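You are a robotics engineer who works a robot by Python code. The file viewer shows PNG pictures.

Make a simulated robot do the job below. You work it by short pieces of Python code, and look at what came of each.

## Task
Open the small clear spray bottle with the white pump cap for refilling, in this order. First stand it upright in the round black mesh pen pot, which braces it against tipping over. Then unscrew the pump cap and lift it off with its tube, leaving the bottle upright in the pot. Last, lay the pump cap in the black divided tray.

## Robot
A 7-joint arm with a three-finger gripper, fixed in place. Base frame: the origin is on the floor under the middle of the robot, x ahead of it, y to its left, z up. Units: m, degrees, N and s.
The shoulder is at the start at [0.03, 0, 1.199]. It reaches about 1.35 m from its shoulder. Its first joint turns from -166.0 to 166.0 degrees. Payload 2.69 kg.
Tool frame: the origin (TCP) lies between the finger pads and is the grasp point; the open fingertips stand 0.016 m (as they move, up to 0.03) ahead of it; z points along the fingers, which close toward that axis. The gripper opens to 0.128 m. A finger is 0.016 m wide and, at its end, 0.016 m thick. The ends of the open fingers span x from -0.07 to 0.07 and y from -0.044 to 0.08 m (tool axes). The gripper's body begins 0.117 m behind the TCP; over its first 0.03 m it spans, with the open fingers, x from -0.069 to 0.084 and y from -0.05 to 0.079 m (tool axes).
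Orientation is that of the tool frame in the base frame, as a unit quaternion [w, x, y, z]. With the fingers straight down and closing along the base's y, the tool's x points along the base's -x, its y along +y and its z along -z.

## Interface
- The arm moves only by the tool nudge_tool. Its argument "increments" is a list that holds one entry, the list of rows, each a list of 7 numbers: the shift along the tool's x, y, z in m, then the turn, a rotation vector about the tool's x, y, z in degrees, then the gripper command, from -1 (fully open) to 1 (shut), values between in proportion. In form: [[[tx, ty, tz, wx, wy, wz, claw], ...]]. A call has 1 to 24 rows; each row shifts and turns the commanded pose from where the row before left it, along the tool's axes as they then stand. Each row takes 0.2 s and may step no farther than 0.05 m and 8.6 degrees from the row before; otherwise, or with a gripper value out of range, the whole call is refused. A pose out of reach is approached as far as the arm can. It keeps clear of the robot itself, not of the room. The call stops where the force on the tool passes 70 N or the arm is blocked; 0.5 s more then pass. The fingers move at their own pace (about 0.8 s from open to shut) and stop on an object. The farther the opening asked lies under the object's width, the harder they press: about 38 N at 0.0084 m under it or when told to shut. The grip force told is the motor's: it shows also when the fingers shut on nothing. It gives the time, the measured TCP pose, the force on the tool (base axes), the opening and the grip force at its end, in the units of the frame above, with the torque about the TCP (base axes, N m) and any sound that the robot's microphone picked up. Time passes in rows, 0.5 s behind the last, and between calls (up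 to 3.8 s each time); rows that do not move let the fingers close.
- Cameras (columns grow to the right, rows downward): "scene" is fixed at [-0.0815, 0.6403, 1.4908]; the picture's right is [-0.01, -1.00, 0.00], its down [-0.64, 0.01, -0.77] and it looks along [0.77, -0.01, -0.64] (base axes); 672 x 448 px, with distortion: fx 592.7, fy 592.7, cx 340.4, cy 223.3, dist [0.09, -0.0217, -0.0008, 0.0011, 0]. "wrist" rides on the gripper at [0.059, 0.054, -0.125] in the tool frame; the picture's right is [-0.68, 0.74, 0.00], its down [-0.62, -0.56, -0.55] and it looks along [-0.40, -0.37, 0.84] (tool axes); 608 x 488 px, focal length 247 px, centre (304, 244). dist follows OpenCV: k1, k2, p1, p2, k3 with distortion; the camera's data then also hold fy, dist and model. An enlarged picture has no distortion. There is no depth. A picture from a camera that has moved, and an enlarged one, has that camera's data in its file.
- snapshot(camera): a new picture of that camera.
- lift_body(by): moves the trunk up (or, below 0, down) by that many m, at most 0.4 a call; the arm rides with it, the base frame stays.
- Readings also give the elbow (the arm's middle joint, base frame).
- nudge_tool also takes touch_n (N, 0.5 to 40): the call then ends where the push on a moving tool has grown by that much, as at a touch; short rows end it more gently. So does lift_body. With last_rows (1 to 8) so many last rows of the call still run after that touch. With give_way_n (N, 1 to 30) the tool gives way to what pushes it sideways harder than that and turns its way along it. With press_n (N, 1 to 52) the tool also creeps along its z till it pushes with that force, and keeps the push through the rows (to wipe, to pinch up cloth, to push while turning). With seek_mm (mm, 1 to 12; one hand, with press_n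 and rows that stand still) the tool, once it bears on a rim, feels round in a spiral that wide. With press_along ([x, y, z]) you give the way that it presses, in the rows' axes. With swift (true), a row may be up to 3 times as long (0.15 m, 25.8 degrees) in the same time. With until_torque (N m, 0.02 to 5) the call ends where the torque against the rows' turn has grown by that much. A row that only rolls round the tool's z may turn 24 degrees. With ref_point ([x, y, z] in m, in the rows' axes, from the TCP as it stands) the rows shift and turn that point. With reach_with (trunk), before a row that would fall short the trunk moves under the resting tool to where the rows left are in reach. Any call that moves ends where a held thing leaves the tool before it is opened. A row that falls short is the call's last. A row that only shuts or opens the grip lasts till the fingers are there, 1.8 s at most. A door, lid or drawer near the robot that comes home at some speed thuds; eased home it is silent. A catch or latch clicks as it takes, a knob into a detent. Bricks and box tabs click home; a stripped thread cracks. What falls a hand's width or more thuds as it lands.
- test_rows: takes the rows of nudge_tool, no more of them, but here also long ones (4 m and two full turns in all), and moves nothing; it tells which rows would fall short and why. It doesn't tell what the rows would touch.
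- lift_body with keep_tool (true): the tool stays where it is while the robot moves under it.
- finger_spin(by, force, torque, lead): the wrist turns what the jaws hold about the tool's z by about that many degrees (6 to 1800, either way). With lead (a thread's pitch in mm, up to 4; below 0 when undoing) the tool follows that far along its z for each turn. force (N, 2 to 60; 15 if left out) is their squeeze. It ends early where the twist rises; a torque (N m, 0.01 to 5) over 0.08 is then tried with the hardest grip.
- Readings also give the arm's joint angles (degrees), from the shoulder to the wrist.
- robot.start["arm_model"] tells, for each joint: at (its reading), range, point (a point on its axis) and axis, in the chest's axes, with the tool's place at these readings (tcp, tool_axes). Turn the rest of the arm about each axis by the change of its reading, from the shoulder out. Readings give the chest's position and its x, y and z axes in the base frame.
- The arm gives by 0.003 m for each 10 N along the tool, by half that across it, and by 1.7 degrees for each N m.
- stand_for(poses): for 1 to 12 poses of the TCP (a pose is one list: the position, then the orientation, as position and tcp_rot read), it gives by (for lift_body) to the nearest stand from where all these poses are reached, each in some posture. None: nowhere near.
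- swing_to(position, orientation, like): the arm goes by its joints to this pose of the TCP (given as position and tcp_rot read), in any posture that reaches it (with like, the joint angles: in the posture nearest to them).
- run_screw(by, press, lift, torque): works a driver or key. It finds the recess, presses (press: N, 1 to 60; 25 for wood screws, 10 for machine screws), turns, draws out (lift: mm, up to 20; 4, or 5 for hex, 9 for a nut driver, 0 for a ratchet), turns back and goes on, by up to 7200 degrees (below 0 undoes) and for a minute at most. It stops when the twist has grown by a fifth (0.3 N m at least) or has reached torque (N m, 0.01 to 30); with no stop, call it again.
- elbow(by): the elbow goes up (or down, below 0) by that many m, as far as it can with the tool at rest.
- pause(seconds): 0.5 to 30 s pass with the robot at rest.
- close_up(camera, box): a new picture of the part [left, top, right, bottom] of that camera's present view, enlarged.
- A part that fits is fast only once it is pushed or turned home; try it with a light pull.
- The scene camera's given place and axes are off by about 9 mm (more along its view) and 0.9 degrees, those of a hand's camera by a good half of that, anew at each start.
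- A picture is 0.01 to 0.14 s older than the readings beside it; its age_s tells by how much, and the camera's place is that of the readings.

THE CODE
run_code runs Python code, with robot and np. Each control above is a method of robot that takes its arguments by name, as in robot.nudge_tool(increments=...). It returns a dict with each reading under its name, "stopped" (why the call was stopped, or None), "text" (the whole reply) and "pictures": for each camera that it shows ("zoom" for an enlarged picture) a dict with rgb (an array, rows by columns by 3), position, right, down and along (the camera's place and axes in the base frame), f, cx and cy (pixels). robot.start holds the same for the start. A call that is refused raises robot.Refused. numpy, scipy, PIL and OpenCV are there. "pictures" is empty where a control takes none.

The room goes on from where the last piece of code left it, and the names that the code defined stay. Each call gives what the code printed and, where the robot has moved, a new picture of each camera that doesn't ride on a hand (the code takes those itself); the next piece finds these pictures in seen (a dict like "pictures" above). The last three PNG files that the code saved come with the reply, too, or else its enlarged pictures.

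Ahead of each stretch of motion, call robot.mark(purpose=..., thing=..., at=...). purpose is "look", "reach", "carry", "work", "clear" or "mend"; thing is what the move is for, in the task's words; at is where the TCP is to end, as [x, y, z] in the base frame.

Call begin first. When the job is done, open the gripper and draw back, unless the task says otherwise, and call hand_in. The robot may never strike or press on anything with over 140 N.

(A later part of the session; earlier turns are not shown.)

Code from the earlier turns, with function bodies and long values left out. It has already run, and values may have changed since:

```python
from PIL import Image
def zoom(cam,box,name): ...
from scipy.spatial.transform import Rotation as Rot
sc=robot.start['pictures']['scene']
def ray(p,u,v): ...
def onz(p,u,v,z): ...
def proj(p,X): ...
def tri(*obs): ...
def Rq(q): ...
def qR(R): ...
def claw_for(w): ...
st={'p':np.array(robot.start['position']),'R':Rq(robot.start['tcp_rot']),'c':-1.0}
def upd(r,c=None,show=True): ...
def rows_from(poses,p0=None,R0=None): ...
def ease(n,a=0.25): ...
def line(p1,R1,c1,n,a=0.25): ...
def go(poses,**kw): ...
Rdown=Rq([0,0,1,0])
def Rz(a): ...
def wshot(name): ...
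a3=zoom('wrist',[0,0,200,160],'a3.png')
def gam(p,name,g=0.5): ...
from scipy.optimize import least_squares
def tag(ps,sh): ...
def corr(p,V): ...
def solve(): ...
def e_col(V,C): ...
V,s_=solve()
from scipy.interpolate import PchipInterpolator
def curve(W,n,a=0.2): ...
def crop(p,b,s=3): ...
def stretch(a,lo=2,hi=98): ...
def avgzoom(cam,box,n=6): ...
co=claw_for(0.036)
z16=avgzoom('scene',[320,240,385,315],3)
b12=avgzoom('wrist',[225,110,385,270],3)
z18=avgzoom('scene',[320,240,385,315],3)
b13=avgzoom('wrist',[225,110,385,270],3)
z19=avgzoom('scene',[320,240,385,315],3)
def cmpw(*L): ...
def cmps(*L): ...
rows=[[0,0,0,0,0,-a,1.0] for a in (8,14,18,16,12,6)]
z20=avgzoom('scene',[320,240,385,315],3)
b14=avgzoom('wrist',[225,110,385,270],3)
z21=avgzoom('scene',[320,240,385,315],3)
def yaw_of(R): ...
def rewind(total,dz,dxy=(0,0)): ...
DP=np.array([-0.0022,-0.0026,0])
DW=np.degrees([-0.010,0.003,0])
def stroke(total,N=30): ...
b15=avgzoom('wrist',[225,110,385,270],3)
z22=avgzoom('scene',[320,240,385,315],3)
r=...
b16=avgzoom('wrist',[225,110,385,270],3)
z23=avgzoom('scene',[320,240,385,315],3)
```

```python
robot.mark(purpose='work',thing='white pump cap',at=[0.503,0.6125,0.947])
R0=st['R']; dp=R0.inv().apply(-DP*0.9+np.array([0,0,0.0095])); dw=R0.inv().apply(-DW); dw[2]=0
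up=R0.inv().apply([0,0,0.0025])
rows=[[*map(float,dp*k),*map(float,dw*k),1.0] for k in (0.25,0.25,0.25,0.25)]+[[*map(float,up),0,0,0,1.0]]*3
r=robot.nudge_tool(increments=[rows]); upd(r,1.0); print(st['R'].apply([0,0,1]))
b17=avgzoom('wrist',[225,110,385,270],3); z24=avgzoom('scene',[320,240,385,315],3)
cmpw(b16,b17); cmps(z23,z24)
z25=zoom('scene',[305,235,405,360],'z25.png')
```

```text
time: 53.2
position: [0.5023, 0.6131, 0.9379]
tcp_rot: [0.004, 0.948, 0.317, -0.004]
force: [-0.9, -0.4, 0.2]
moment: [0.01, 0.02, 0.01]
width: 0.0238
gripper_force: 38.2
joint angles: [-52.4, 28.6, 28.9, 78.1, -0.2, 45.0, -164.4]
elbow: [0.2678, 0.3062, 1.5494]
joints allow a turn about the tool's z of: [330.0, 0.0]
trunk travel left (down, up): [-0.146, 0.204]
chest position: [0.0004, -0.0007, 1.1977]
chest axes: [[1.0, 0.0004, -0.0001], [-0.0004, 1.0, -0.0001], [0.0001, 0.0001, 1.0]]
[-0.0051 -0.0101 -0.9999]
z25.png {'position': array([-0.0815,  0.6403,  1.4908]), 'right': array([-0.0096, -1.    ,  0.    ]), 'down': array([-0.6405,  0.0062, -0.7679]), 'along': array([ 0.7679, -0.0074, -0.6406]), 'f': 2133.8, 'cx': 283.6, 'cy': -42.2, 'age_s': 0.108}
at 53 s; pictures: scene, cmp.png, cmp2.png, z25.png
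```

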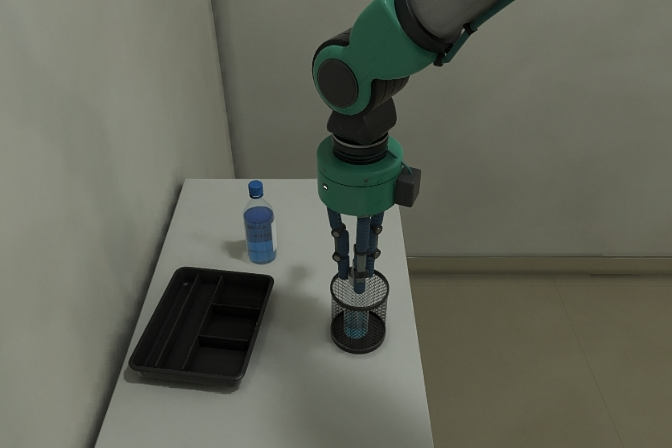

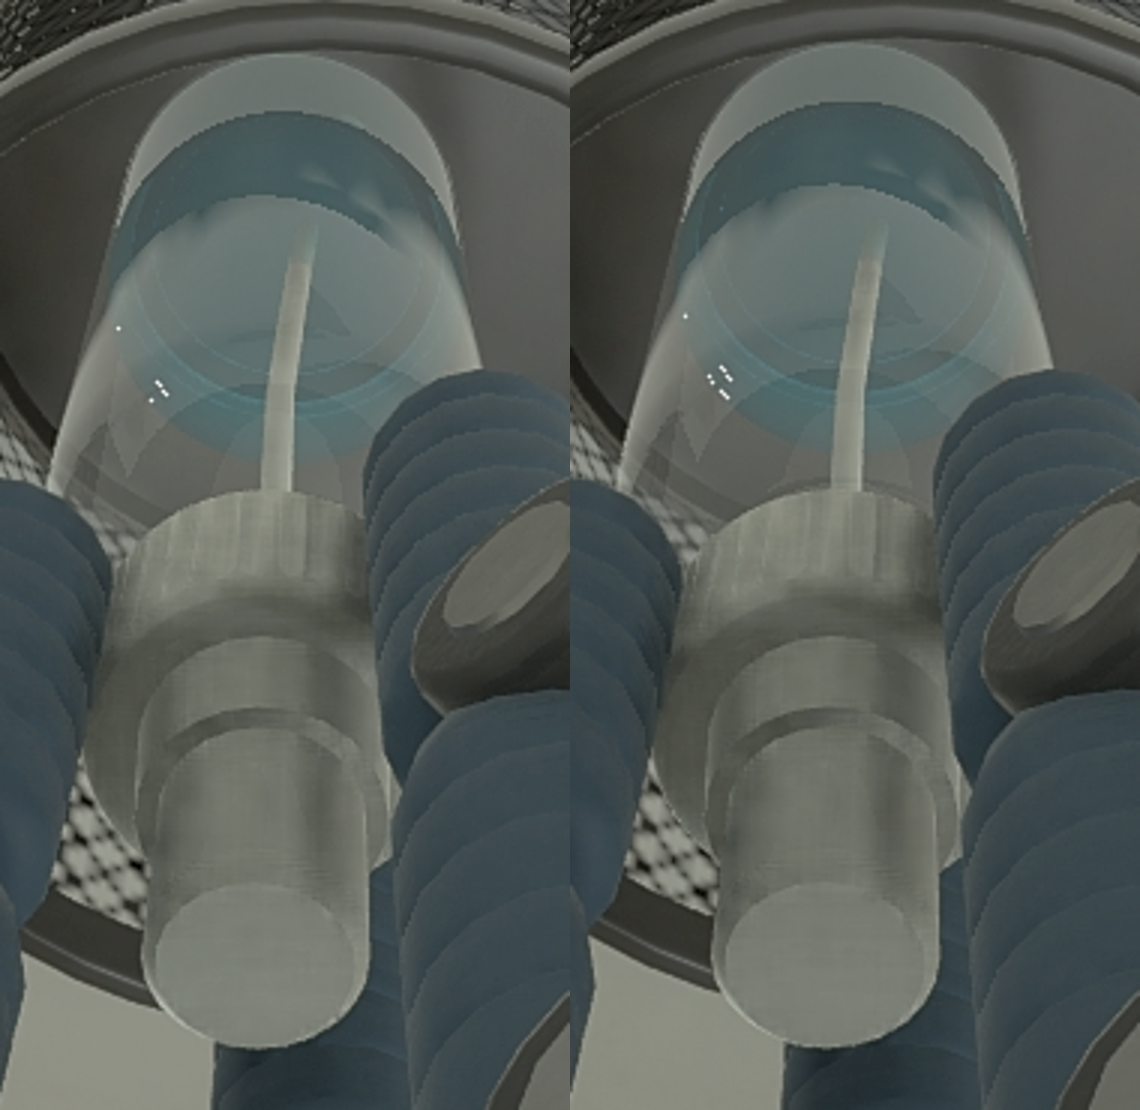

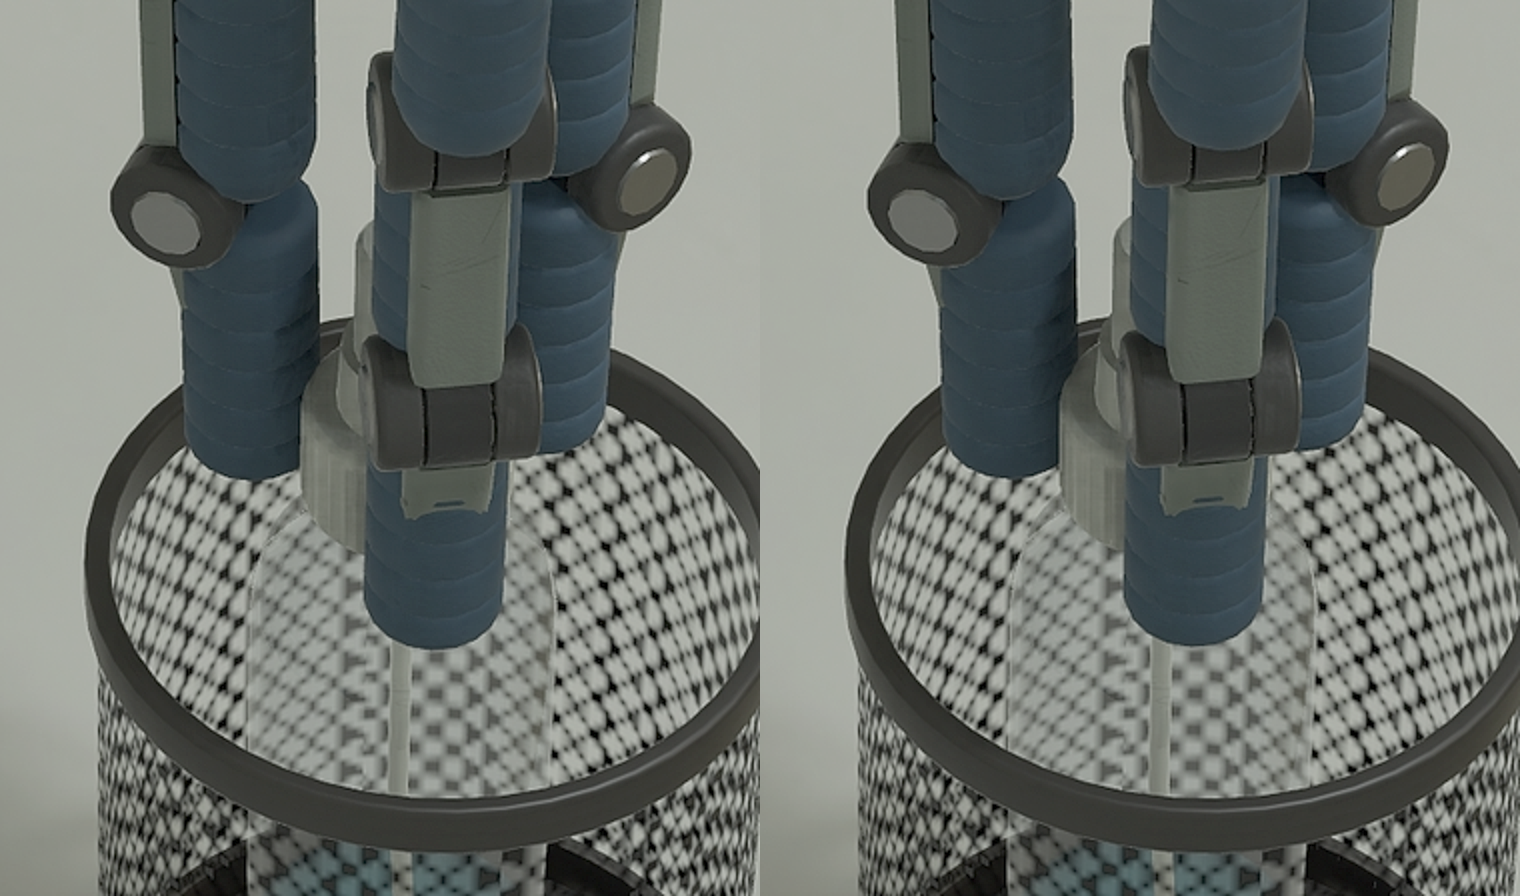

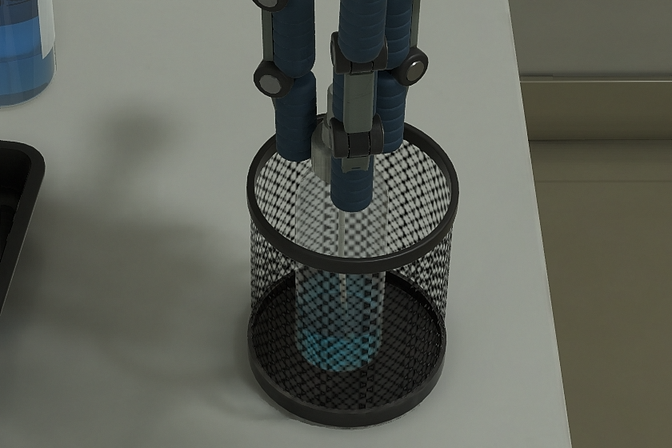

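```python
robot.mark(purpose='work',thing='white pump cap',at=[0.5025,0.613,0.953])
r=go(line(st['p']+[0,0,0.015],st['R'],1.0,5,a=0.3)); print(st['R'].apply([0,0,1]))
b18=avgzoom('wrist',[225,110,385,270],3); z26=avgzoom('scene',[320,240,385,315],3)
cmpw(b17,b18); cmps(z24,z26)
z27=zoom('scene',[305,235,405,360],'z27.png')
```

```text
time: 54.5
position: [0.5024, 0.6131, 0.9531]
tcp_rot: [0.004, 0.948, 0.317, -0.003]
force: [0.1, -0.4, -0.3]
moment: [-0.02, -0.02, 0.02]
width: 0.0238
gripper_force: 37.7
joint angles: [-52.4, 27.7, 28.5, 78.4, -0.2, 46.0, -164.4]
elbow: [0.2616, 0.3023, 1.5583]
joints allow a turn about the tool's z of: [330.0, 0.0]
trunk travel left (down, up): [-0.146, 0.204]
chest position: [0.0003, -0.0007, 1.1978]
chest axes: [[1.0, 0.0004, 0.0], [-0.0004, 1.0, 0.0], [0.0, 0.0, 1.0]]
[-0.0032 -0.0095 -0.9999]
z27.png {'position': array([-0.0815,  0.6403,  1.4908]), 'right': array([-0.0096, -1.    ,  0.    ]), 'down': array([-0.6405,  0.0062, -0.7679]), 'along': array([ 0.7679, -0.0074, -0.6406]), 'f': 2133.8, 'cx': 283.6, 'cy': -42.2, 'age_s': 0.07}
at 54 s; pictures: scene, cmp.png, cmp2.png, z27.png
```

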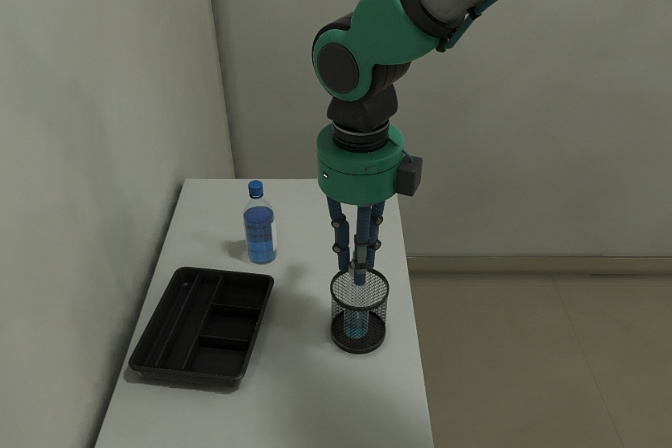

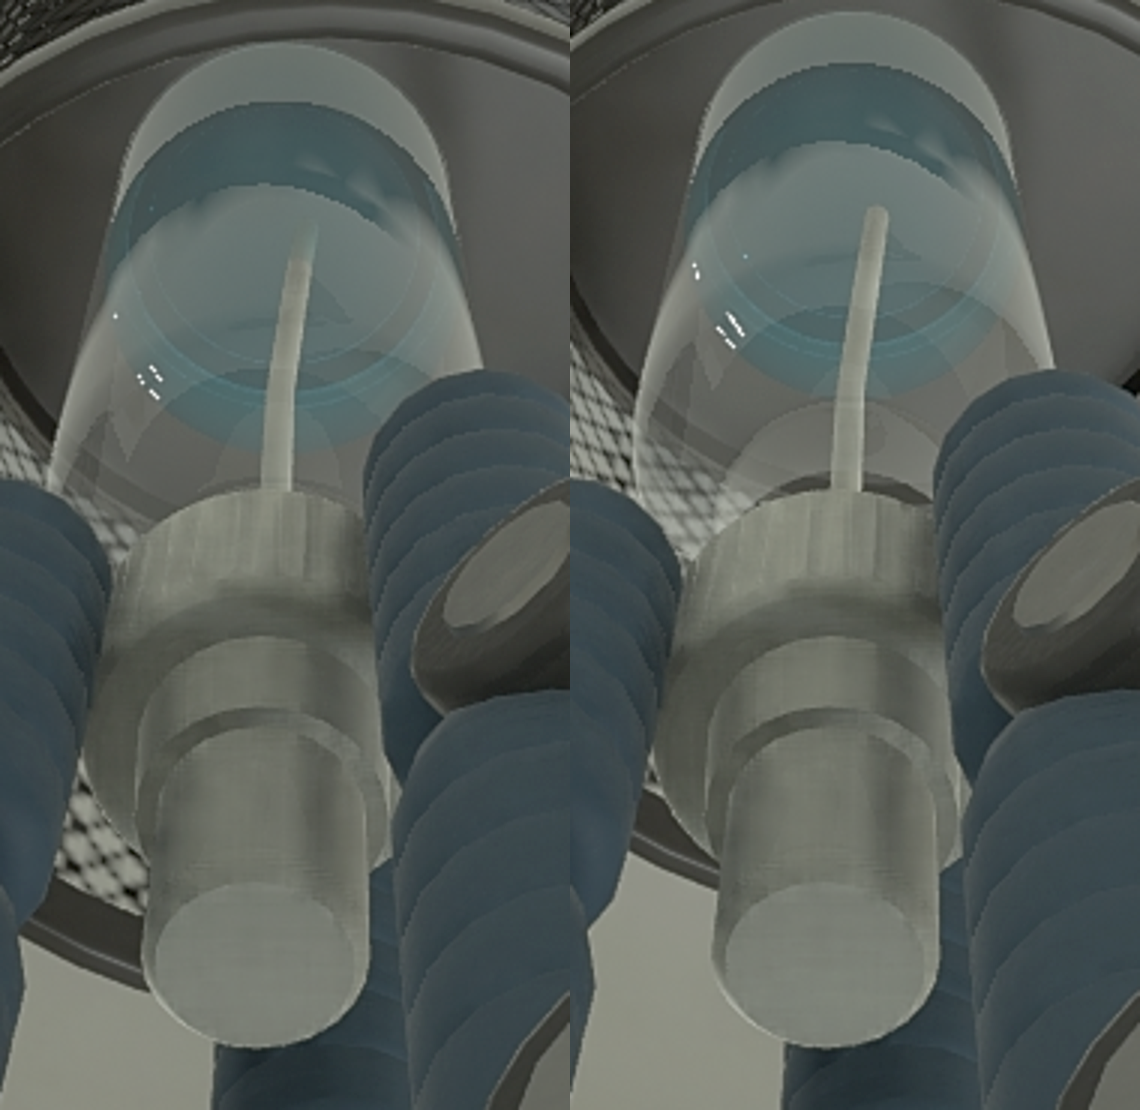

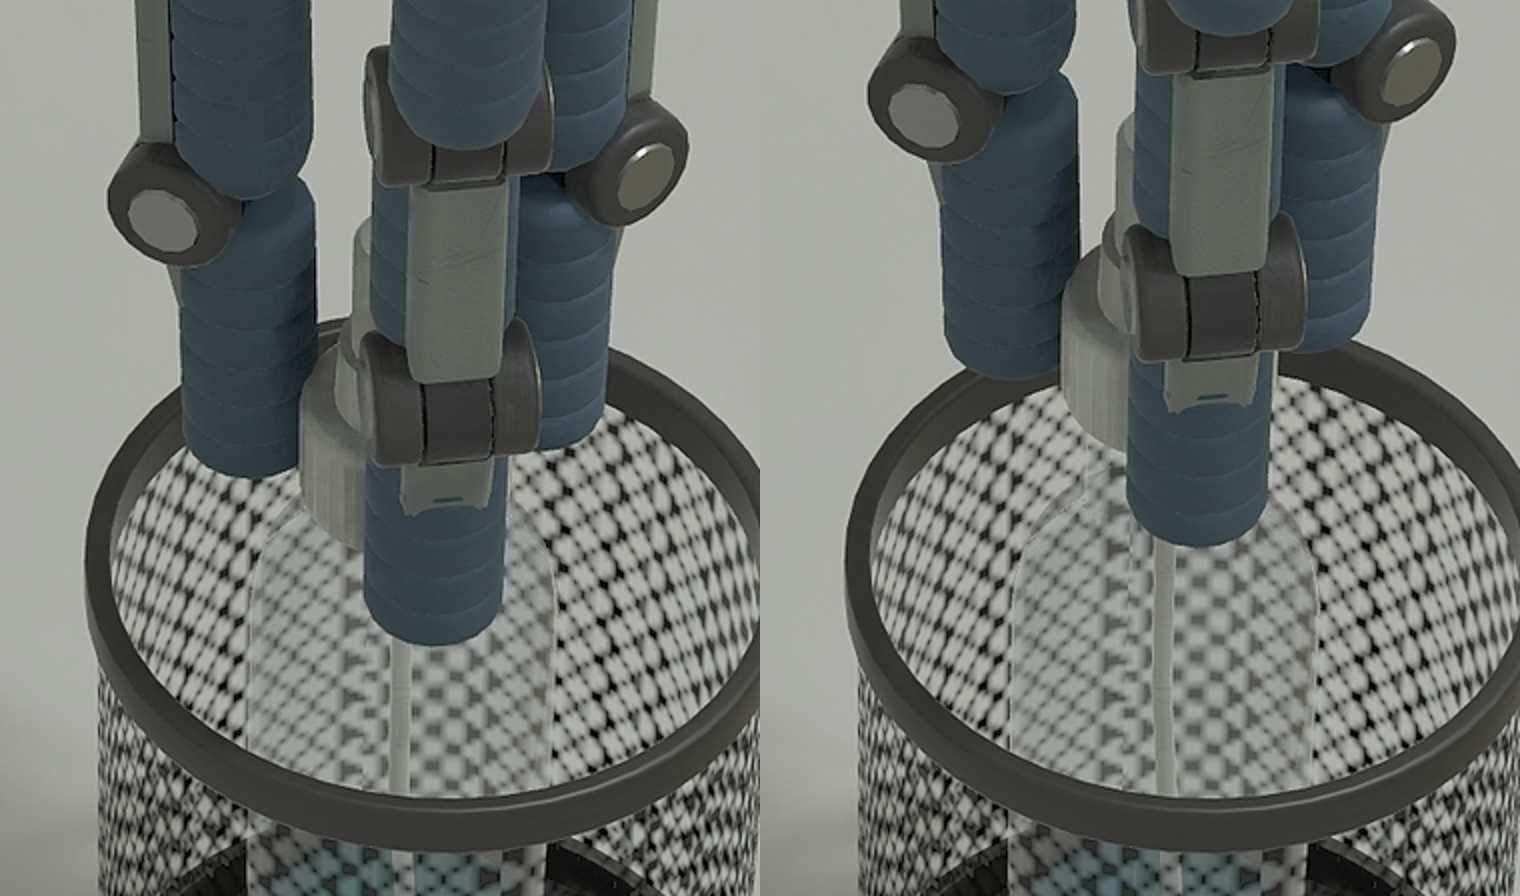

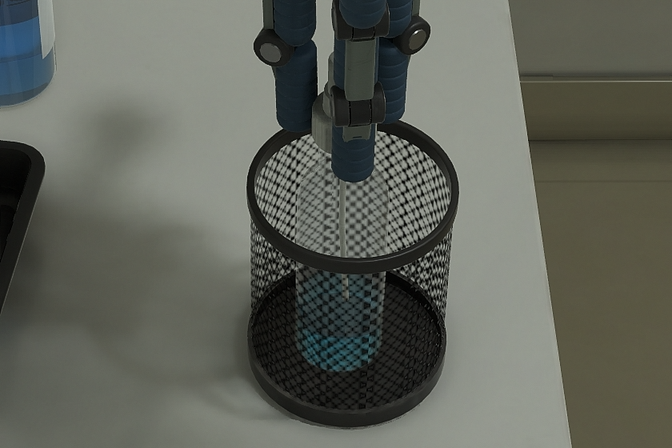

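```python
w8=wshot('w8')
c1=avgzoom('wrist',[0,85,230,305],3); gam(c1,'c1.png',0.5)
print({a:b for a,b in c1.items() if a!='rgb'})
z28=avgzoom('scene',[110,250,300,400],3); gam(z28,'z28.png',0.5); z28['cam']='scene'
tag([w8,c1],w8)
```

```text
{'position': array([0.5812, 0.6046, 1.0784]), 'right': array([-0.0991, -0.995 ,  0.0099]), 'down': array([-0.83  ,  0.0881,  0.5506]), 'along': array([-0.5488,  0.0463, -0.8346]), 'f': 548.1, 'cx': 674.3, 'cy': 352.7, 'age_s': 0.029}
at 54 s; pictures: w8.png, c1.png, z28.png
```

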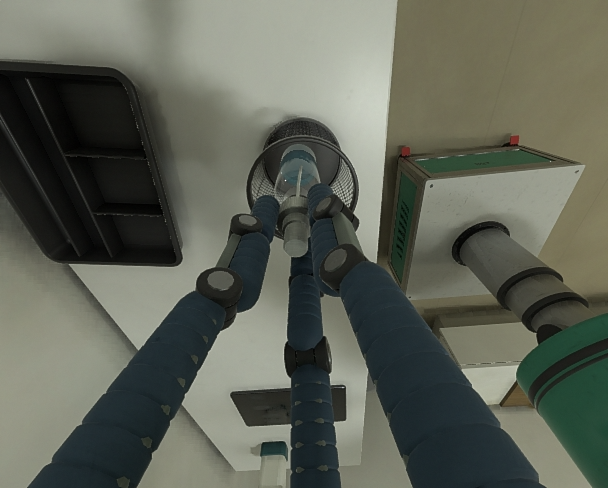

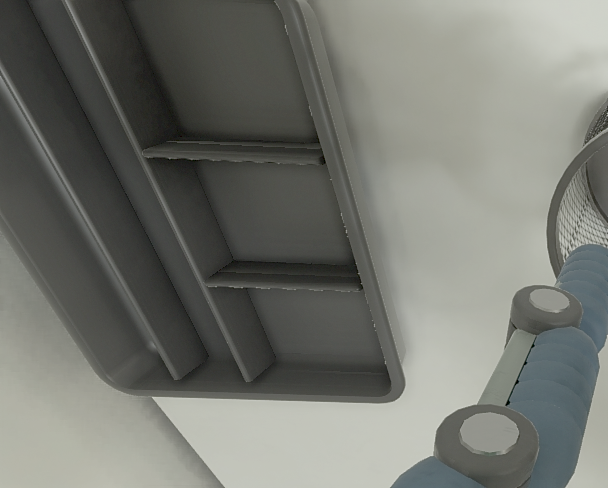

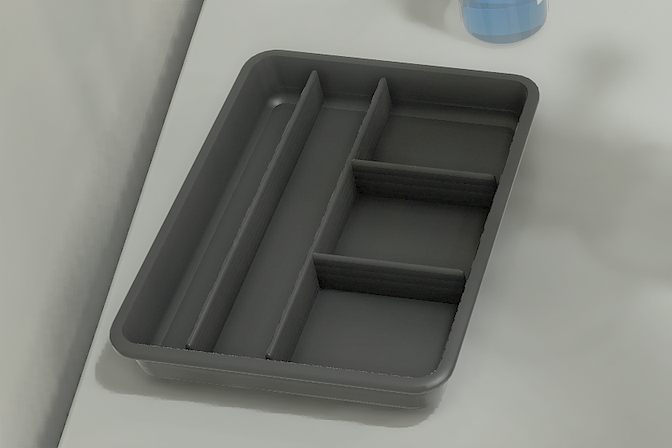

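```python
Z=corr(z28,V); C1=corr(c1,V); W8=corr(w8,V); SC=corr(sc,V); A3=corr(a3,V)
print('div2 near',tri((Z,268,355),(C1,248,380)))
print('div1 near',tri((Z,188,346),(C1,176,378)))
print('div2 far',tri((Z,383,78),(W8,27,80)))
print('junction',tri((Z,314,256),(C1,207,283)),tri((Z,353,162),(C1,142,154)))
print('floor junction',tri((Z,320,289),(A3,188,149)), tri((C1,276,358),(A3,100,262)))
print('rim corner',tri((Z,440,386),(C1,399,397)),tri((Z,534,82),(W8,128,73)))
for n,(u,v) in dict(d1n=(188,346),d1f=(315,71),d2n=(268,355),d2f=(383,78)).items(): print(n,onz(Z,u,v,0.8287))
for n,(u,v) in dict(rim_near_in=(228,354),rim_near_out=(226,368),rim_far_in=(352,64),l1=(112,330),l2=(245,62)).items(): print(n,onz(Z,u,v,0.835))
print('wall',onz(SC,185,179,0.8035),onz(SC,95,447,0.8035),onz(C1,152,397,0.8035),onz(C1,225,487,0.8035),onz(W8,235,470,0.8035))
print('mat',[onz(W8,u,v,0.81) for u,v in[(231,392),(345,386),(247,425)]])
print('water',onz(SC,262,254,0.8035))
print('yaw',yaw_of(st['R']))
```

```text
div2 near (array([0.4203, 0.846 , 0.8279]), [0.0018547913298147163, 0.0018547913298146061])
div1 near (array([0.4257, 0.8831, 0.8279]), [0.001590527057201514, 0.0015905270572016258])
div2 far (array([0.5941, 0.8187, 0.8295]), [0.0015021483198556103, 0.0015021483198555262])
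junction (array([0.4772, 0.8352, 0.8275]), [0.0017101995558381495, 0.001710199555838175]) (array([0.5367, 0.8263, 0.8284]), [0.000921220565682003, 0.0009212205656818393])
floor junction (array([0.4785, 0.8374, 0.8033]), [9.961415551519963e-05, 9.96141555154256e-05]) (array([0.4128, 0.8515, 0.7966]), [0.0009972157034201198, 0.0009972157034202594])
rim corner (array([0.4019, 0.7675, 0.8304]), [0.0011243843533534496, 0.0011243843533534457]) (array([0.5907, 0.7387, 0.8286]), [0.002694367150588842, 0.00269436715058866])
d1n [0.4264 0.8843 0.8287]
d1f [0.602  0.8565 0.8287]
d2n [0.4212 0.8475 0.8287]
d2f [0.5965 0.8201 0.8287]
rim_near_in [0.4172 0.8634 0.835 ]
rim_near_out [0.4097 0.8628 0.835 ]
rim_far_in [0.6006 0.8361 0.835 ]
l1 [0.4308 0.9179 0.835 ]
l2 [0.6025 0.8921 0.835 ]
wall [0.8938 0.9353 0.8035] [0.3286 0.9381 0.8035] [0.399  0.9321 0.8035] [0.3206 0.9316 0.8035] [-0.4536  0.9279  0.8035]
mat [array([0.0522, 0.8027, 0.81  ]), array([0.0473, 0.5679, 0.81  ]), array([-0.108 ,  0.8065,  0.81  ])]
water [0.674  0.7658 0.8035]
yaw 143.02134734818864
at 54 s; pictures: none, as the robot has not moved
```

```python
def Rlay(psi,phi,roll=0):
    ps,ph=np.radians([psi,phi])
    z=np.array([np.cos(ps)*np.cos(ph),np.sin(ps)*np.cos(ph),-np.sin(ph)])
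    u=np.array([np.cos(ps)*np.sin(ph),np.sin(ps)*np.sin(ph),np.cos(ph)])
    return Rot.from_matrix(np.stack([u,np.cross(z,u),z],1))*Rot.from_rotvec([0,0,30+roll],degrees=True)
Rp=Rlay(5,25); print('px finger dir',Rp.apply([np.cos(np.radians(330)),np.sin(np.radians(330)),0]))
pre=np.array([0.440,0.843,0.910])
p0=st['p'].copy(); R0=st['R']; wv=(R0.inv()*Rp).as_rotvec(); print(np.degrees(np.linalg.norm(wv)))
W=[[*p0,0],[p0[0],p0[1],1.0,0],[p0[0],p0[1],1.06,0],[p0[0]-0.002,p0[1]+0.008,1.082,0.03],[0.492,0.655,1.09,0.18],[0.47,0.73,1.06,0.48],[0.45,0.80,0.99,0.8],[*pre,1.0]]
tt=np.array([0,4,7,8.6,11,15,19,24.])
f=PchipInterpolator(np.r_[-1,tt,25],np.array([W[0]]+W+[W[-1]]))
P=[(q[:3],R0*Rot.from_rotvec(wv*q[3]),1.0) for q in f(np.arange(1,25))]
rows=rows_from(P)
print(np.round([[np.linalg.norm(r[:3])*1000,np.linalg.norm(r[3:6])] for r in rows],1).T)
print(robot.test_rows(increments=[rows])['text'])
am=robot.start['arm_model']
def fk(q):
    T=np.eye(4); pts_=[]
    for i in range(7):
        a=np.array(am['axis'][i]);p=np.array(am['point'][i]); pts_.append(T[:3,:3]@p+T[:3,3])
        M=np.eye(4);M[:3,:3]=Rot.from_rotvec(a/np.linalg.norm(a)*np.radians(q[i]-am['at'][i])).as_matrix();M[:3,3]=p-M[:3,:3]@p;T=T@M
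    o=np.array([0,0,1.1977])
    return T[:3,:3]@am['tcp']+T[:3,3]+o,Rot.from_matrix(T[:3,:3]@np.array(am['tool_axes']).T),np.array(pts_)+o
def ik(p,R,q0):
    def e(q):
        a,b,_=fk(q); return np.r_[(a-p)*1000,(b.inv()*R).as_rotvec(degrees=True)*3,(q-q0)*0.05]
    return least_squares(e,q0).x
q=np.array(st['r']['joint angles'])
for i,(p,R,_) in enumerate(P+[(np.array([0.44,0.856,0.86]),Rlay(1,23),1)]):
    q=ik(p,R,q)
    if i%2==0 or i>21: print(i,np.round(q),'tip',p+R.apply([0,0,0.128]),'wrist',fk(q)[2][5],'cam',p+R.apply([0.075,0.07,-0.13]))
```

```text
px finger dir [0.421  0.0368 0.9063]
87.75638011481414
[[ 4.5 11.4 15.2 15.7 18.7 22.  19.3 16.4 11.5 14.9 17.  18.1 21.2 22.7
  22.4 24.  27.1 27.  23.5 22.7 24.3 22.1 16.1  6.2]
 [ 0.   0.   0.   0.   0.   0.   0.   1.2  2.7  5.5  6.4  6.2  6.6  6.8
   6.8  7.3  7.7  7.2  5.8  4.9  4.7  4.1  2.8  1.1]]
every row is in reach
0 [ -52.   28.   28.   78.   -0.   46. -164.] tip [0.502  0.6119 0.8296] wrist [0.5032 0.6157 1.2376] cam [0.6048 0.6035 1.0874]
2 [ -52.   26.   27.   79.   -0.   48. -164.] tip [0.502  0.6119 0.8563] wrist [0.5032 0.6157 1.2642] cam [0.6048 0.6035 1.114 ]
4 [ -52.   24.   26.   79.   -0.   51. -164.] tip [0.502  0.6119 0.8907] wrist [0.5032 0.6157 1.2986] cam [0.6048 0.6035 1.1484]
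6 [ -52.   23.   25.   79.   -0.   54. -164.] tip [0.502  0.6119 0.932 ] wrist [0.5032 0.6157 1.34  ] cam [0.6048 0.6035 1.1898]
8 [ -53.   21.   25.   79.   -1.   53. -160.] tip [0.5047 0.6275 0.9563] wrist [0.488  0.6187 1.3638] cam [0.5956 0.6067 1.2178]
10 [ -57.   18.   27.   81.   -8.   44. -145.] tip [0.5148 0.668  0.9647] wrist [0.442  0.6265 1.364 ] cam [0.5661 0.6128 1.232 ]
12 [ -61.   17.   30.   81.  -21.   36. -123.] tip [0.5239 0.7124 0.9613] wrist [0.3887 0.6455 1.3404] cam [0.5279 0.6261 1.2252]
14 [-66.  15.  38.  77. -43.  33. -91.] tip [0.533  0.7556 0.9515] wrist [0.3323 0.674  1.2973] cam [0.4837 0.6446 1.2012]
16 [-71.  16.  49.  67. -64.  38. -59.] tip [0.5429 0.7939 0.9351] wrist [0.275  0.712  1.2317] cam [0.4345 0.6672 1.1571]
18 [-75.  22.  54.  58. -75.  47. -39.] tip [0.5497 0.8215 0.9127] wrist [0.2319 0.7528 1.1592] cam [0.3934 0.6921 1.1022]
20 [-77.  30.  55.  50. -80.  55. -27.] tip [0.5536 0.8396 0.885 ] wrist [0.2055 0.7883 1.0916] cam [0.3654 0.7147 1.0465]
22 [-79.  37.  54.  44. -82.  61. -21.] tip [0.5554 0.8514 0.8601] wrist [0.1895 0.8163 1.0371] cam [0.3466 0.7331 0.9998]
23 [-79.  39.  53.  43. -82.  62. -20.] tip [0.5556 0.8531 0.8559] wrist [0.1872 0.8208 1.0283] cam [0.3438 0.7361 0.9921]
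24 [-80.  49.  49.  37. -81.  66. -19.] tip [0.5578 0.8581 0.81  ] wrist [0.1823 0.8514 0.9694] cam [0.3338 0.756  0.9384]
at 54 s; pictures: scene
```

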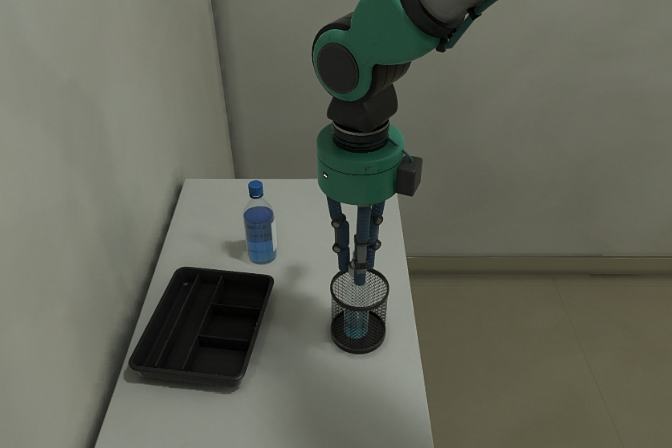

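```python
W=[[*p0,0],[p0[0],p0[1],1.005,0],[p0[0],p0[1],1.066,0],[p0[0]-0.002,p0[1]+0.008,1.087,0.03],[0.492,0.655,1.093,0.18],[0.47,0.73,1.06,0.48],[0.45,0.80,0.99,0.8],[*pre,1.0]]
f=PchipInterpolator(np.r_[-1,tt,25],np.array([W[0]]+W+[W[-1]]))
P=[(q[:3],R0*Rot.from_rotvec(wv*q[3]),1.0) for q in f(np.arange(1,25))]
robot.mark(purpose='carry',thing='white pump cap',at=[0.44,0.856,0.862])
r=go(P)
w9=wshot('w9')
c2=avgzoom('wrist',[215,100,395,280],3); gam(c2,'c2.png',0.6)
z29=avgzoom('scene',[110,250,300,400],3); gam(z29,'z29.png',0.6); z29['cam']='scene'
tag([w9,c2],w9)
```

```text
time: 59.8
position: [0.4406, 0.8418, 0.9097]
tcp_rot: [-0.162, 0.825, -0.182, 0.511]
force: [0.3, 1.1, 0.1]
moment: [0.02, 0.03, -0.03]
width: 0.0238
gripper_force: 37.7
joint angles: [-79.0, 39.5, 50.5, 46.5, -82.7, 61.2, -19.1]
elbow: [0.1184, 0.442, 1.3675]
joints allow a turn about the tool's z of: [200.0, -160.0]
trunk travel left (down, up): [-0.146, 0.204]
chest position: [0.0003, -0.0006, 1.1978]
chest axes: [[1.0, 0.0004, 0.0], [-0.0004, 1.0, -0.0001], [0.0, 0.0001, 1.0]]
at 60 s; pictures: scene, w9.png, c2.png, z29.png
```

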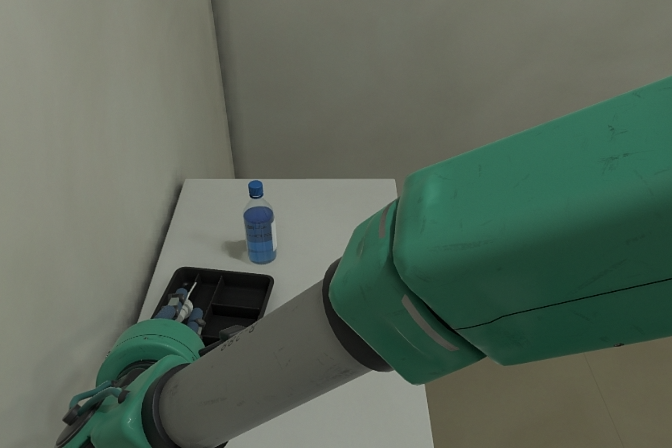

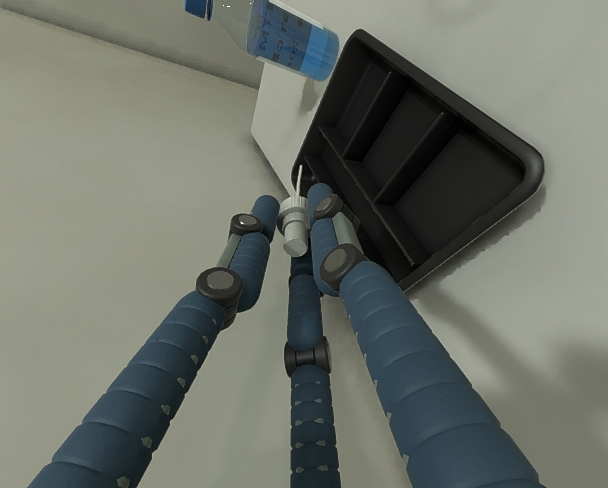

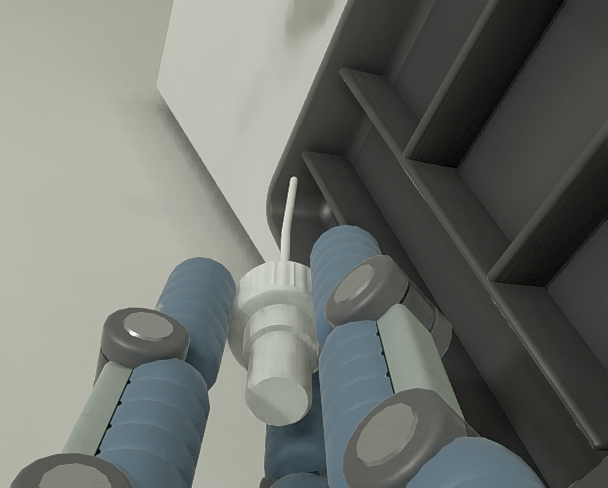

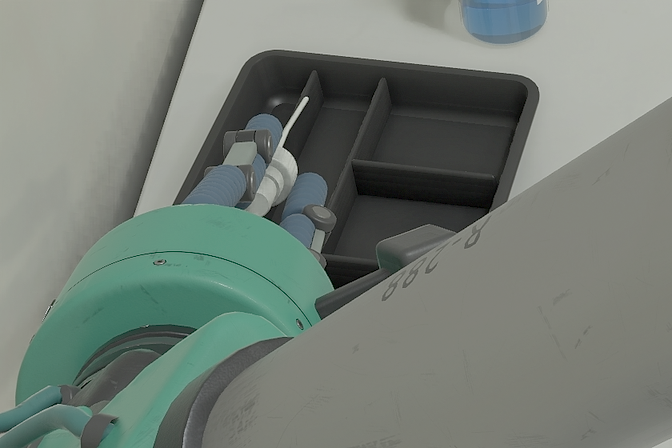

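```python
C2=corr(c2,V); Z9=corr(z29,V); W9=corr(w9,V)
tip,e=tri((C2,294,178),(Z9,306,98)); print('tip',tip,e,'tool',st['R'].inv().apply(tip-st['p']))
print('d2 far',tri((C2,342,70),(Z,383,78),(W8,27,80)),onz(C2,342,70,0.8285))
print('d1 far',tri((C2,304,153),(Z,315,71)),onz(C2,304,153,0.8285))
print('d2 near',tri((C2,600,449),(Z,268,355),(C1,248,380),(A3,42,256)),onz(C2,600,449,0.8285))
print('junc',tri((C2,489,279),(Z,314,256),(C1,207,283),(A3,130,147)),tri((C2,406,156),(Z,353,162),(C1,142,154),(A3,226,6)))
print('floor',tri((C2,546,286),(A3,188,149)),tri((C2,546,286),(Z,320,289)))
print('table corner',tri((C2,157,88),(SC,185,179)))
q=np.array(st['r']['joint angles']); a,b,J=fk(q); print(a,J)
print(proj(SC,J[4:]), proj(SC,[st['p']+st['R'].apply([0,0,-0.117])]))
z30=avgzoom('scene',[20,300,240,448],3); gam(z30,'z30.png',0.7)
for u,v in [(55,445),(68,405),(66,418),(97,378)]:
    print((u,v),[onz(SC,u,v,z) for z in (0.98,1.0,1.03,1.06,1.09)])
```

```text
tip [0.5638 0.8525 0.8469] [0.000517907903935941, 0.0005179079039356769] tool [-0.0034  0.0024  0.1386]
d2 far (array([0.5945, 0.8197, 0.8269]), [0.002045771645491214, 0.0027720785049341833, 0.000912304567639413]) [0.5878 0.8182 0.8285]
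d1 far (array([0.613 , 0.8606, 0.8175]), [0.0007381193464333653, 0.0007381193464332436]) [0.5938 0.8543 0.8285]
d2 near (array([0.4193, 0.847 , 0.8269]), [0.0022923228938503135, 0.0026798483524221044, 0.0016433263842100896, 0.001209588818339373]) [0.416  0.8451 0.8285]
junc (array([0.4767, 0.8363, 0.8264]), [0.0015058380029544433, 0.0022295221783333557, 0.001718702538399928, 0.000999043927477836]) (array([0.5368, 0.8275, 0.8263]), [0.0020889428919140113, 0.0020638706757799543, 0.0007356651681699771, 0.0011546328864645236])
floor (array([0.4767, 0.8384, 0.7996]), [0.0010526621002011113, 0.0010526621002013555]) (array([0.473 , 0.8352, 0.8072]), [0.0019347918776867954, 0.0019347918776866533])
table corner (array([0.9045, 0.9392, 0.7957]), [0.0007813529860658621, 0.0007813529860654837])
[0.4413 0.8409 0.9083] [[ 0.0299 -0.0001  1.02  ]
 [ 0.0299 -0.0001  1.198 ]
 [ 0.0634  0.172   1.4107]
 [ 0.1159  0.4425  1.3657]
 [ 0.1435  0.5845  1.2785]
 [ 0.1889  0.8183  1.0276]
 [ 0.252   0.824   0.9977]]
[[461.0088 270.8804]
 [124.6142 455.9268]
 [144.0673 408.2463]] [[162.2787 360.5307]]
(55, 445) [array([0.2285, 0.9003, 0.98  ]), array([0.2167, 0.8906, 1.    ]), array([0.1989, 0.8759, 1.03  ]), array([0.1812, 0.8612, 1.06  ]), array([0.1635, 0.8465, 1.09  ])]
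(68, 405) [array([0.2694, 0.9031, 0.98  ]), array([0.256 , 0.8932, 1.    ]), array([0.2358, 0.8783, 1.03  ]), array([0.2157, 0.8635, 1.06  ]), array([0.1955, 0.8486, 1.09  ])]
(66, 418) [array([0.2555, 0.9001, 0.98  ]), array([0.2426, 0.8903, 1.    ]), array([0.2233, 0.8757, 1.03  ]), array([0.204, 0.861, 1.06 ]), array([0.1846, 0.8463, 1.09  ])]
(97, 378) [array([0.2995, 0.8852, 0.98  ]), array([0.2849, 0.876 , 1.    ]), array([0.263 , 0.8622, 1.03  ]), array([0.2411, 0.8484, 1.06  ]), array([0.2191, 0.8347, 1.09  ])]
at 60 s; pictures: z30.png
```

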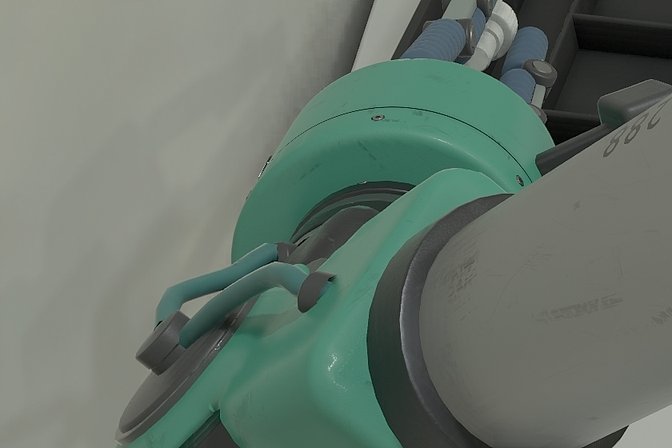

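```python
tgt=[0.451,0.8545,0.8612]
robot.mark(purpose='carry',thing='white pump cap',at=tgt)
p0=st['p'].copy(); R0=st['R']; R1=Rlay(-1.5,22); wv=(R0.inv()*R1).as_rotvec()
S=ease(9,0.3); H=np.clip(S/0.7,0,1); H=np.sin(H*np.pi/2)
P=[(np.array([p0[0]+(tgt[0]-p0[0])*h,p0[1]+(tgt[1]-p0[1])*h,p0[2]+(tgt[2]-p0[2])*s]),R0*Rot.from_rotvec(wv*h),1.0) for s,h in zip(S,H)]
print(robot.test_rows(increments=[rows_from(P)])['text'])
r=go(P,touch_n=3.5)
w10=wshot('w10')
c3=avgzoom('wrist',[215,100,395,280],3); gam(c3,'c3.png',0.6)
z31=avgzoom('scene',[140,265,260,365],3); gam(z31,'z31.png',0.6); z31['cam']='scene'
tag([w10,c3],w10)
```

```text
every row is in reach
time: 62.7
position: [0.4503, 0.8536, 0.8615]
tcp_rot: [-0.137, 0.798, -0.227, 0.542]
force: [0.5, 0.2, 0.8]
moment: [0.04, -0.04, 0.05]
width: 0.0238
gripper_force: 38.2
joint angles: [-79.4, 51.6, 44.9, 38.2, -79.6, 68.6, -18.9]
elbow: [0.1186, 0.4762, 1.2948]
joints allow a turn about the tool's z of: [200.0, -160.0]
trunk travel left (down, up): [-0.146, 0.204]
chest position: [0.0004, -0.0004, 1.1977]
chest axes: [[1.0, 0.0004, -0.0001], [-0.0004, 1.0, -0.0003], [0.0001, 0.0003, 1.0]]
at 63 s; pictures: scene, w10.png, c3.png, z31.png
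```

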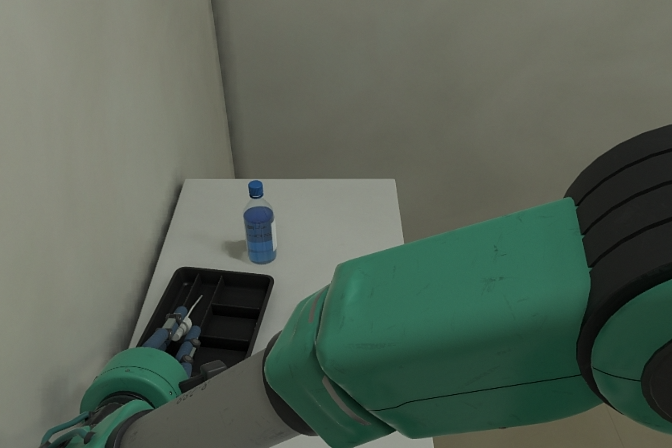

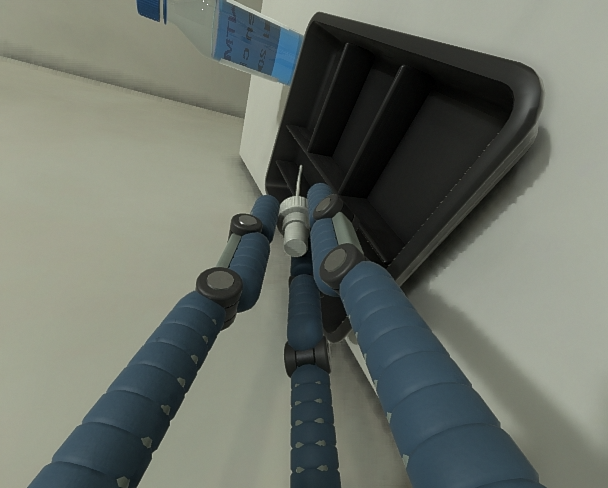

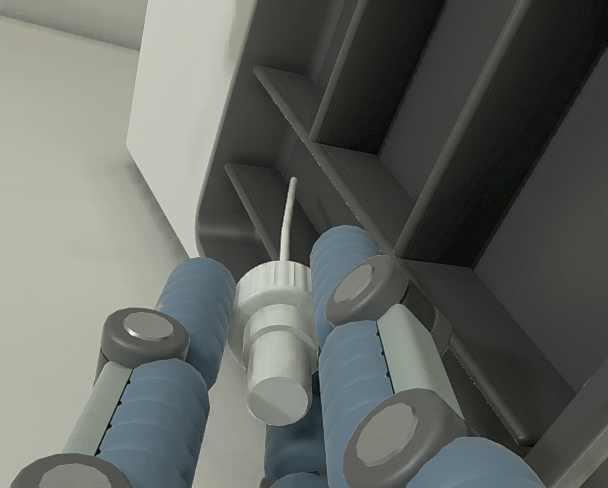

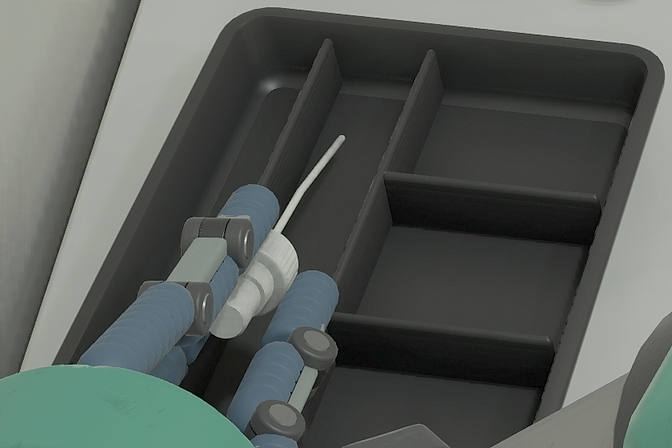

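```python
robot.mark(purpose='clear',thing='white pump cap',at=[float(x) for x in st['p']])
rows=[[0,0,0,0,0,0,claw_for(w)] for w in (0.022,0.026,0.030,0.034,0.038)]
r=robot.nudge_tool(increments=[rows]); upd(r,claw_for(0.038))
c4=avgzoom('wrist',[215,100,395,280],3); gam(c4,'c4.png',0.6)
z32=avgzoom('scene',[140,265,260,365],3); gam(z32,'z32.png',0.6)
```

```text
time: 64.3
position: [0.4503, 0.8543, 0.8629]
tcp_rot: [-0.136, 0.798, -0.227, 0.542]
force: [1.1, 0.9, -0.5]
mean force: [0.34, -0.06, 0.03]
moment: [0.01, 0.0, 0.01]
width: 0.0374
gripper_force: 0.1
joint angles: [-79.4, 51.5, 44.9, 38.4, -79.7, 68.6, -18.9]
elbow: [0.1186, 0.4762, 1.2948]
joints allow a turn about the tool's z of: [200.0, -160.0]
trunk travel left (down, up): [-0.146, 0.204]
chest position: [0.0004, -0.0006, 1.1978]
chest axes: [[1.0, 0.0004, 0.0], [-0.0004, 1.0, -0.0002], [0.0, 0.0002, 1.0]]
at 64 s; pictures: scene, c4.png, z32.png
```

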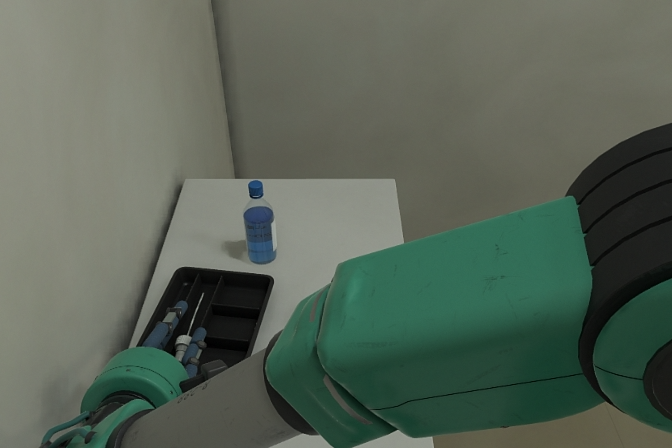

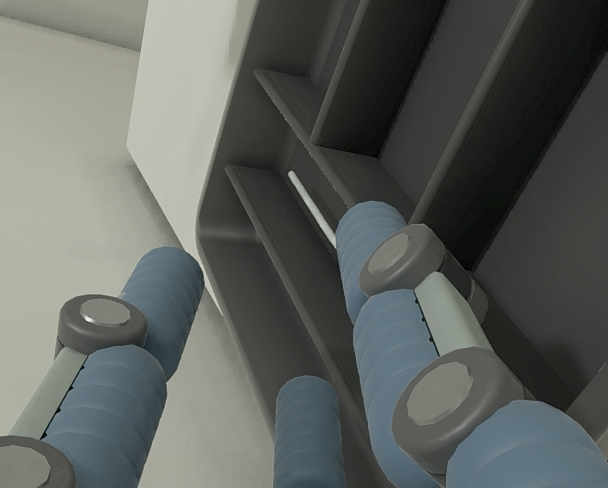

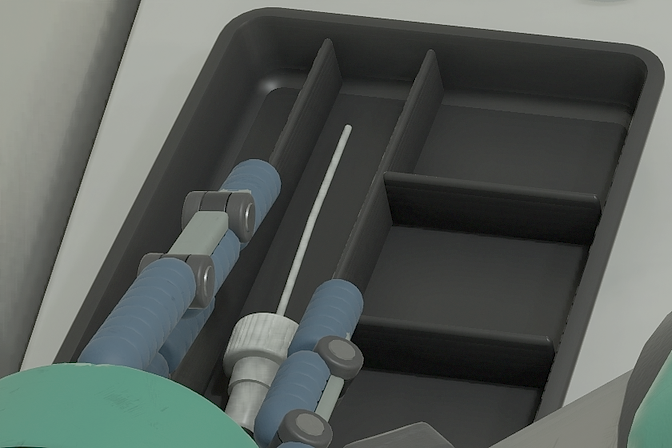

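```python
def wcam(p,R):
    return dict(position=p+R.apply([0.05,0.051,-0.114]),right=R.apply([-0.6755,0.7374,0]),down=R.apply([-0.6163,-0.564,-0.5497]),along=R.apply([-0.4049,-0.3718,0.8354]),f=247,cx=304,cy=244)
def segd(o,X,A,B):
    t=np.linspace(0,1,60)[:,None]; a=o+(X-o)*t; b=A+(B-A)*t
    return np.linalg.norm(a[:,None]-b[None],axis=2).min()
q0=np.array(st['r']['joint angles'])
for p,R in [((0.47,0.72,1.06),Rlay(10,65,-20)),((0.50,0.70,1.08),Rlay(10,80,-30)),((0.48,0.70,1.08),Rlay(10,70,0)),((0.52,0.72,1.10),Rlay(10,70,0))]:
    p=np.array(p); q=ik(p,R,q0); a,b,J=fk(q); J=np.vstack([J,a])
    T=[[0.503,0.61,0.9],[0.503,0.61,0.81],[0.47,0.855,0.82]]
    print(p,np.round(q),proj(wcam(p,R),T).round().tolist(),[round(min(segd(SC['position'],np.array(X),J[i],J[i+1]) for i in range(2,7)),3) for X in T])
```

```text
[0.47 0.72 1.06] [-65.  17.  39.  70. -31.  43. -94.] [[422.0, 100.0], [415.0, 118.0], [291.0, 244.0]] [np.float64(0.136), np.float64(0.169), np.float64(0.175)]
[0.5  0.7  1.08] [ -59.   17.   43.   58.   -9.   55. -127.] [[389.0, 130.0], [377.0, 128.0], [253.0, 229.0]] [np.float64(0.149), np.float64(0.19), np.float64(0.216)]
[0.48 0.7  1.08] [-63.  14.  42.  67. -22.  47. -84.] [[383.0, 81.0], [387.0, 90.0], [315.0, 244.0]] [np.float64(0.137), np.float64(0.176), np.float64(0.202)]
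[0.52 0.72 1.1 ] [-61.  17.  41.  61. -20.  50. -88.] [[431.0, 83.0], [424.0, 91.0], [342.0, 244.0]] [np.float64(0.184), np.float64(0.224), np.float64(0.233)]
at 64 s; pictures: none, as the robot has not moved
```

```python
end=np.array([0.47,0.72,1.06]); R1=Rlay(10,65,-20)
p0=st['p'].copy(); R0=st['R']; wv=(R0.inv()*R1).as_rotvec(); c0=st['c']
W=[[*p0,0,c0],[p0[0]-0.003,p0[1]-0.004,p0[2]+0.035,0.02,c0],[0.452,0.81,0.97,0.35,0.1],[*end,1,-1]]
t2=np.array([0,3,7,13.])
f=PchipInterpolator(np.r_[-1,t2,14],np.array([W[0]]+W+[W[-1]]))
P=[(q[:3],R0*Rot.from_rotvec(wv*q[3]),float(np.clip(q[4],-1,1))) for q in f(np.arange(1,14))]
print(robot.test_rows(increments=[rows_from(P)])['text'])
robot.mark(purpose='clear',thing='white pump cap',at=end.tolist())
r=go(P)
w11=wshot('w11')
z33=avgzoom('scene',[310,255,400,360],3); gam(z33,'z33.png',0.8)
z34=avgzoom('scene',[110,250,300,400],3); gam(z34,'z34.png',0.7)
```

```text
every row is in reach
time: 67.4
position: [0.4707, 0.7205, 1.0589]
tcp_rot: [-0.042, 0.976, 0.0, 0.215]
force: [-0.3, -0.9, 0.2]
moment: [-0.02, 0.0, 0.01]
width: 0.1274
gripper_force: 0.0
joint angles: [-65.2, 17.9, 37.4, 72.0, -31.5, 41.8, -93.1]
elbow: [0.1719, 0.3055, 1.5852]
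joints allow a turn about the tool's z of: [270.0, -80.0]
trunk travel left (down, up): [-0.146, 0.204]
chest position: [0.0, 0.0006, 1.2016]
chest axes: [[1.0, 0.0003, -0.0001], [-0.0003, 1.0, -0.0001], [0.0001, 0.0001, 1.0]]
at 67 s; pictures: scene, w11.png, z33.png, z34.png
```

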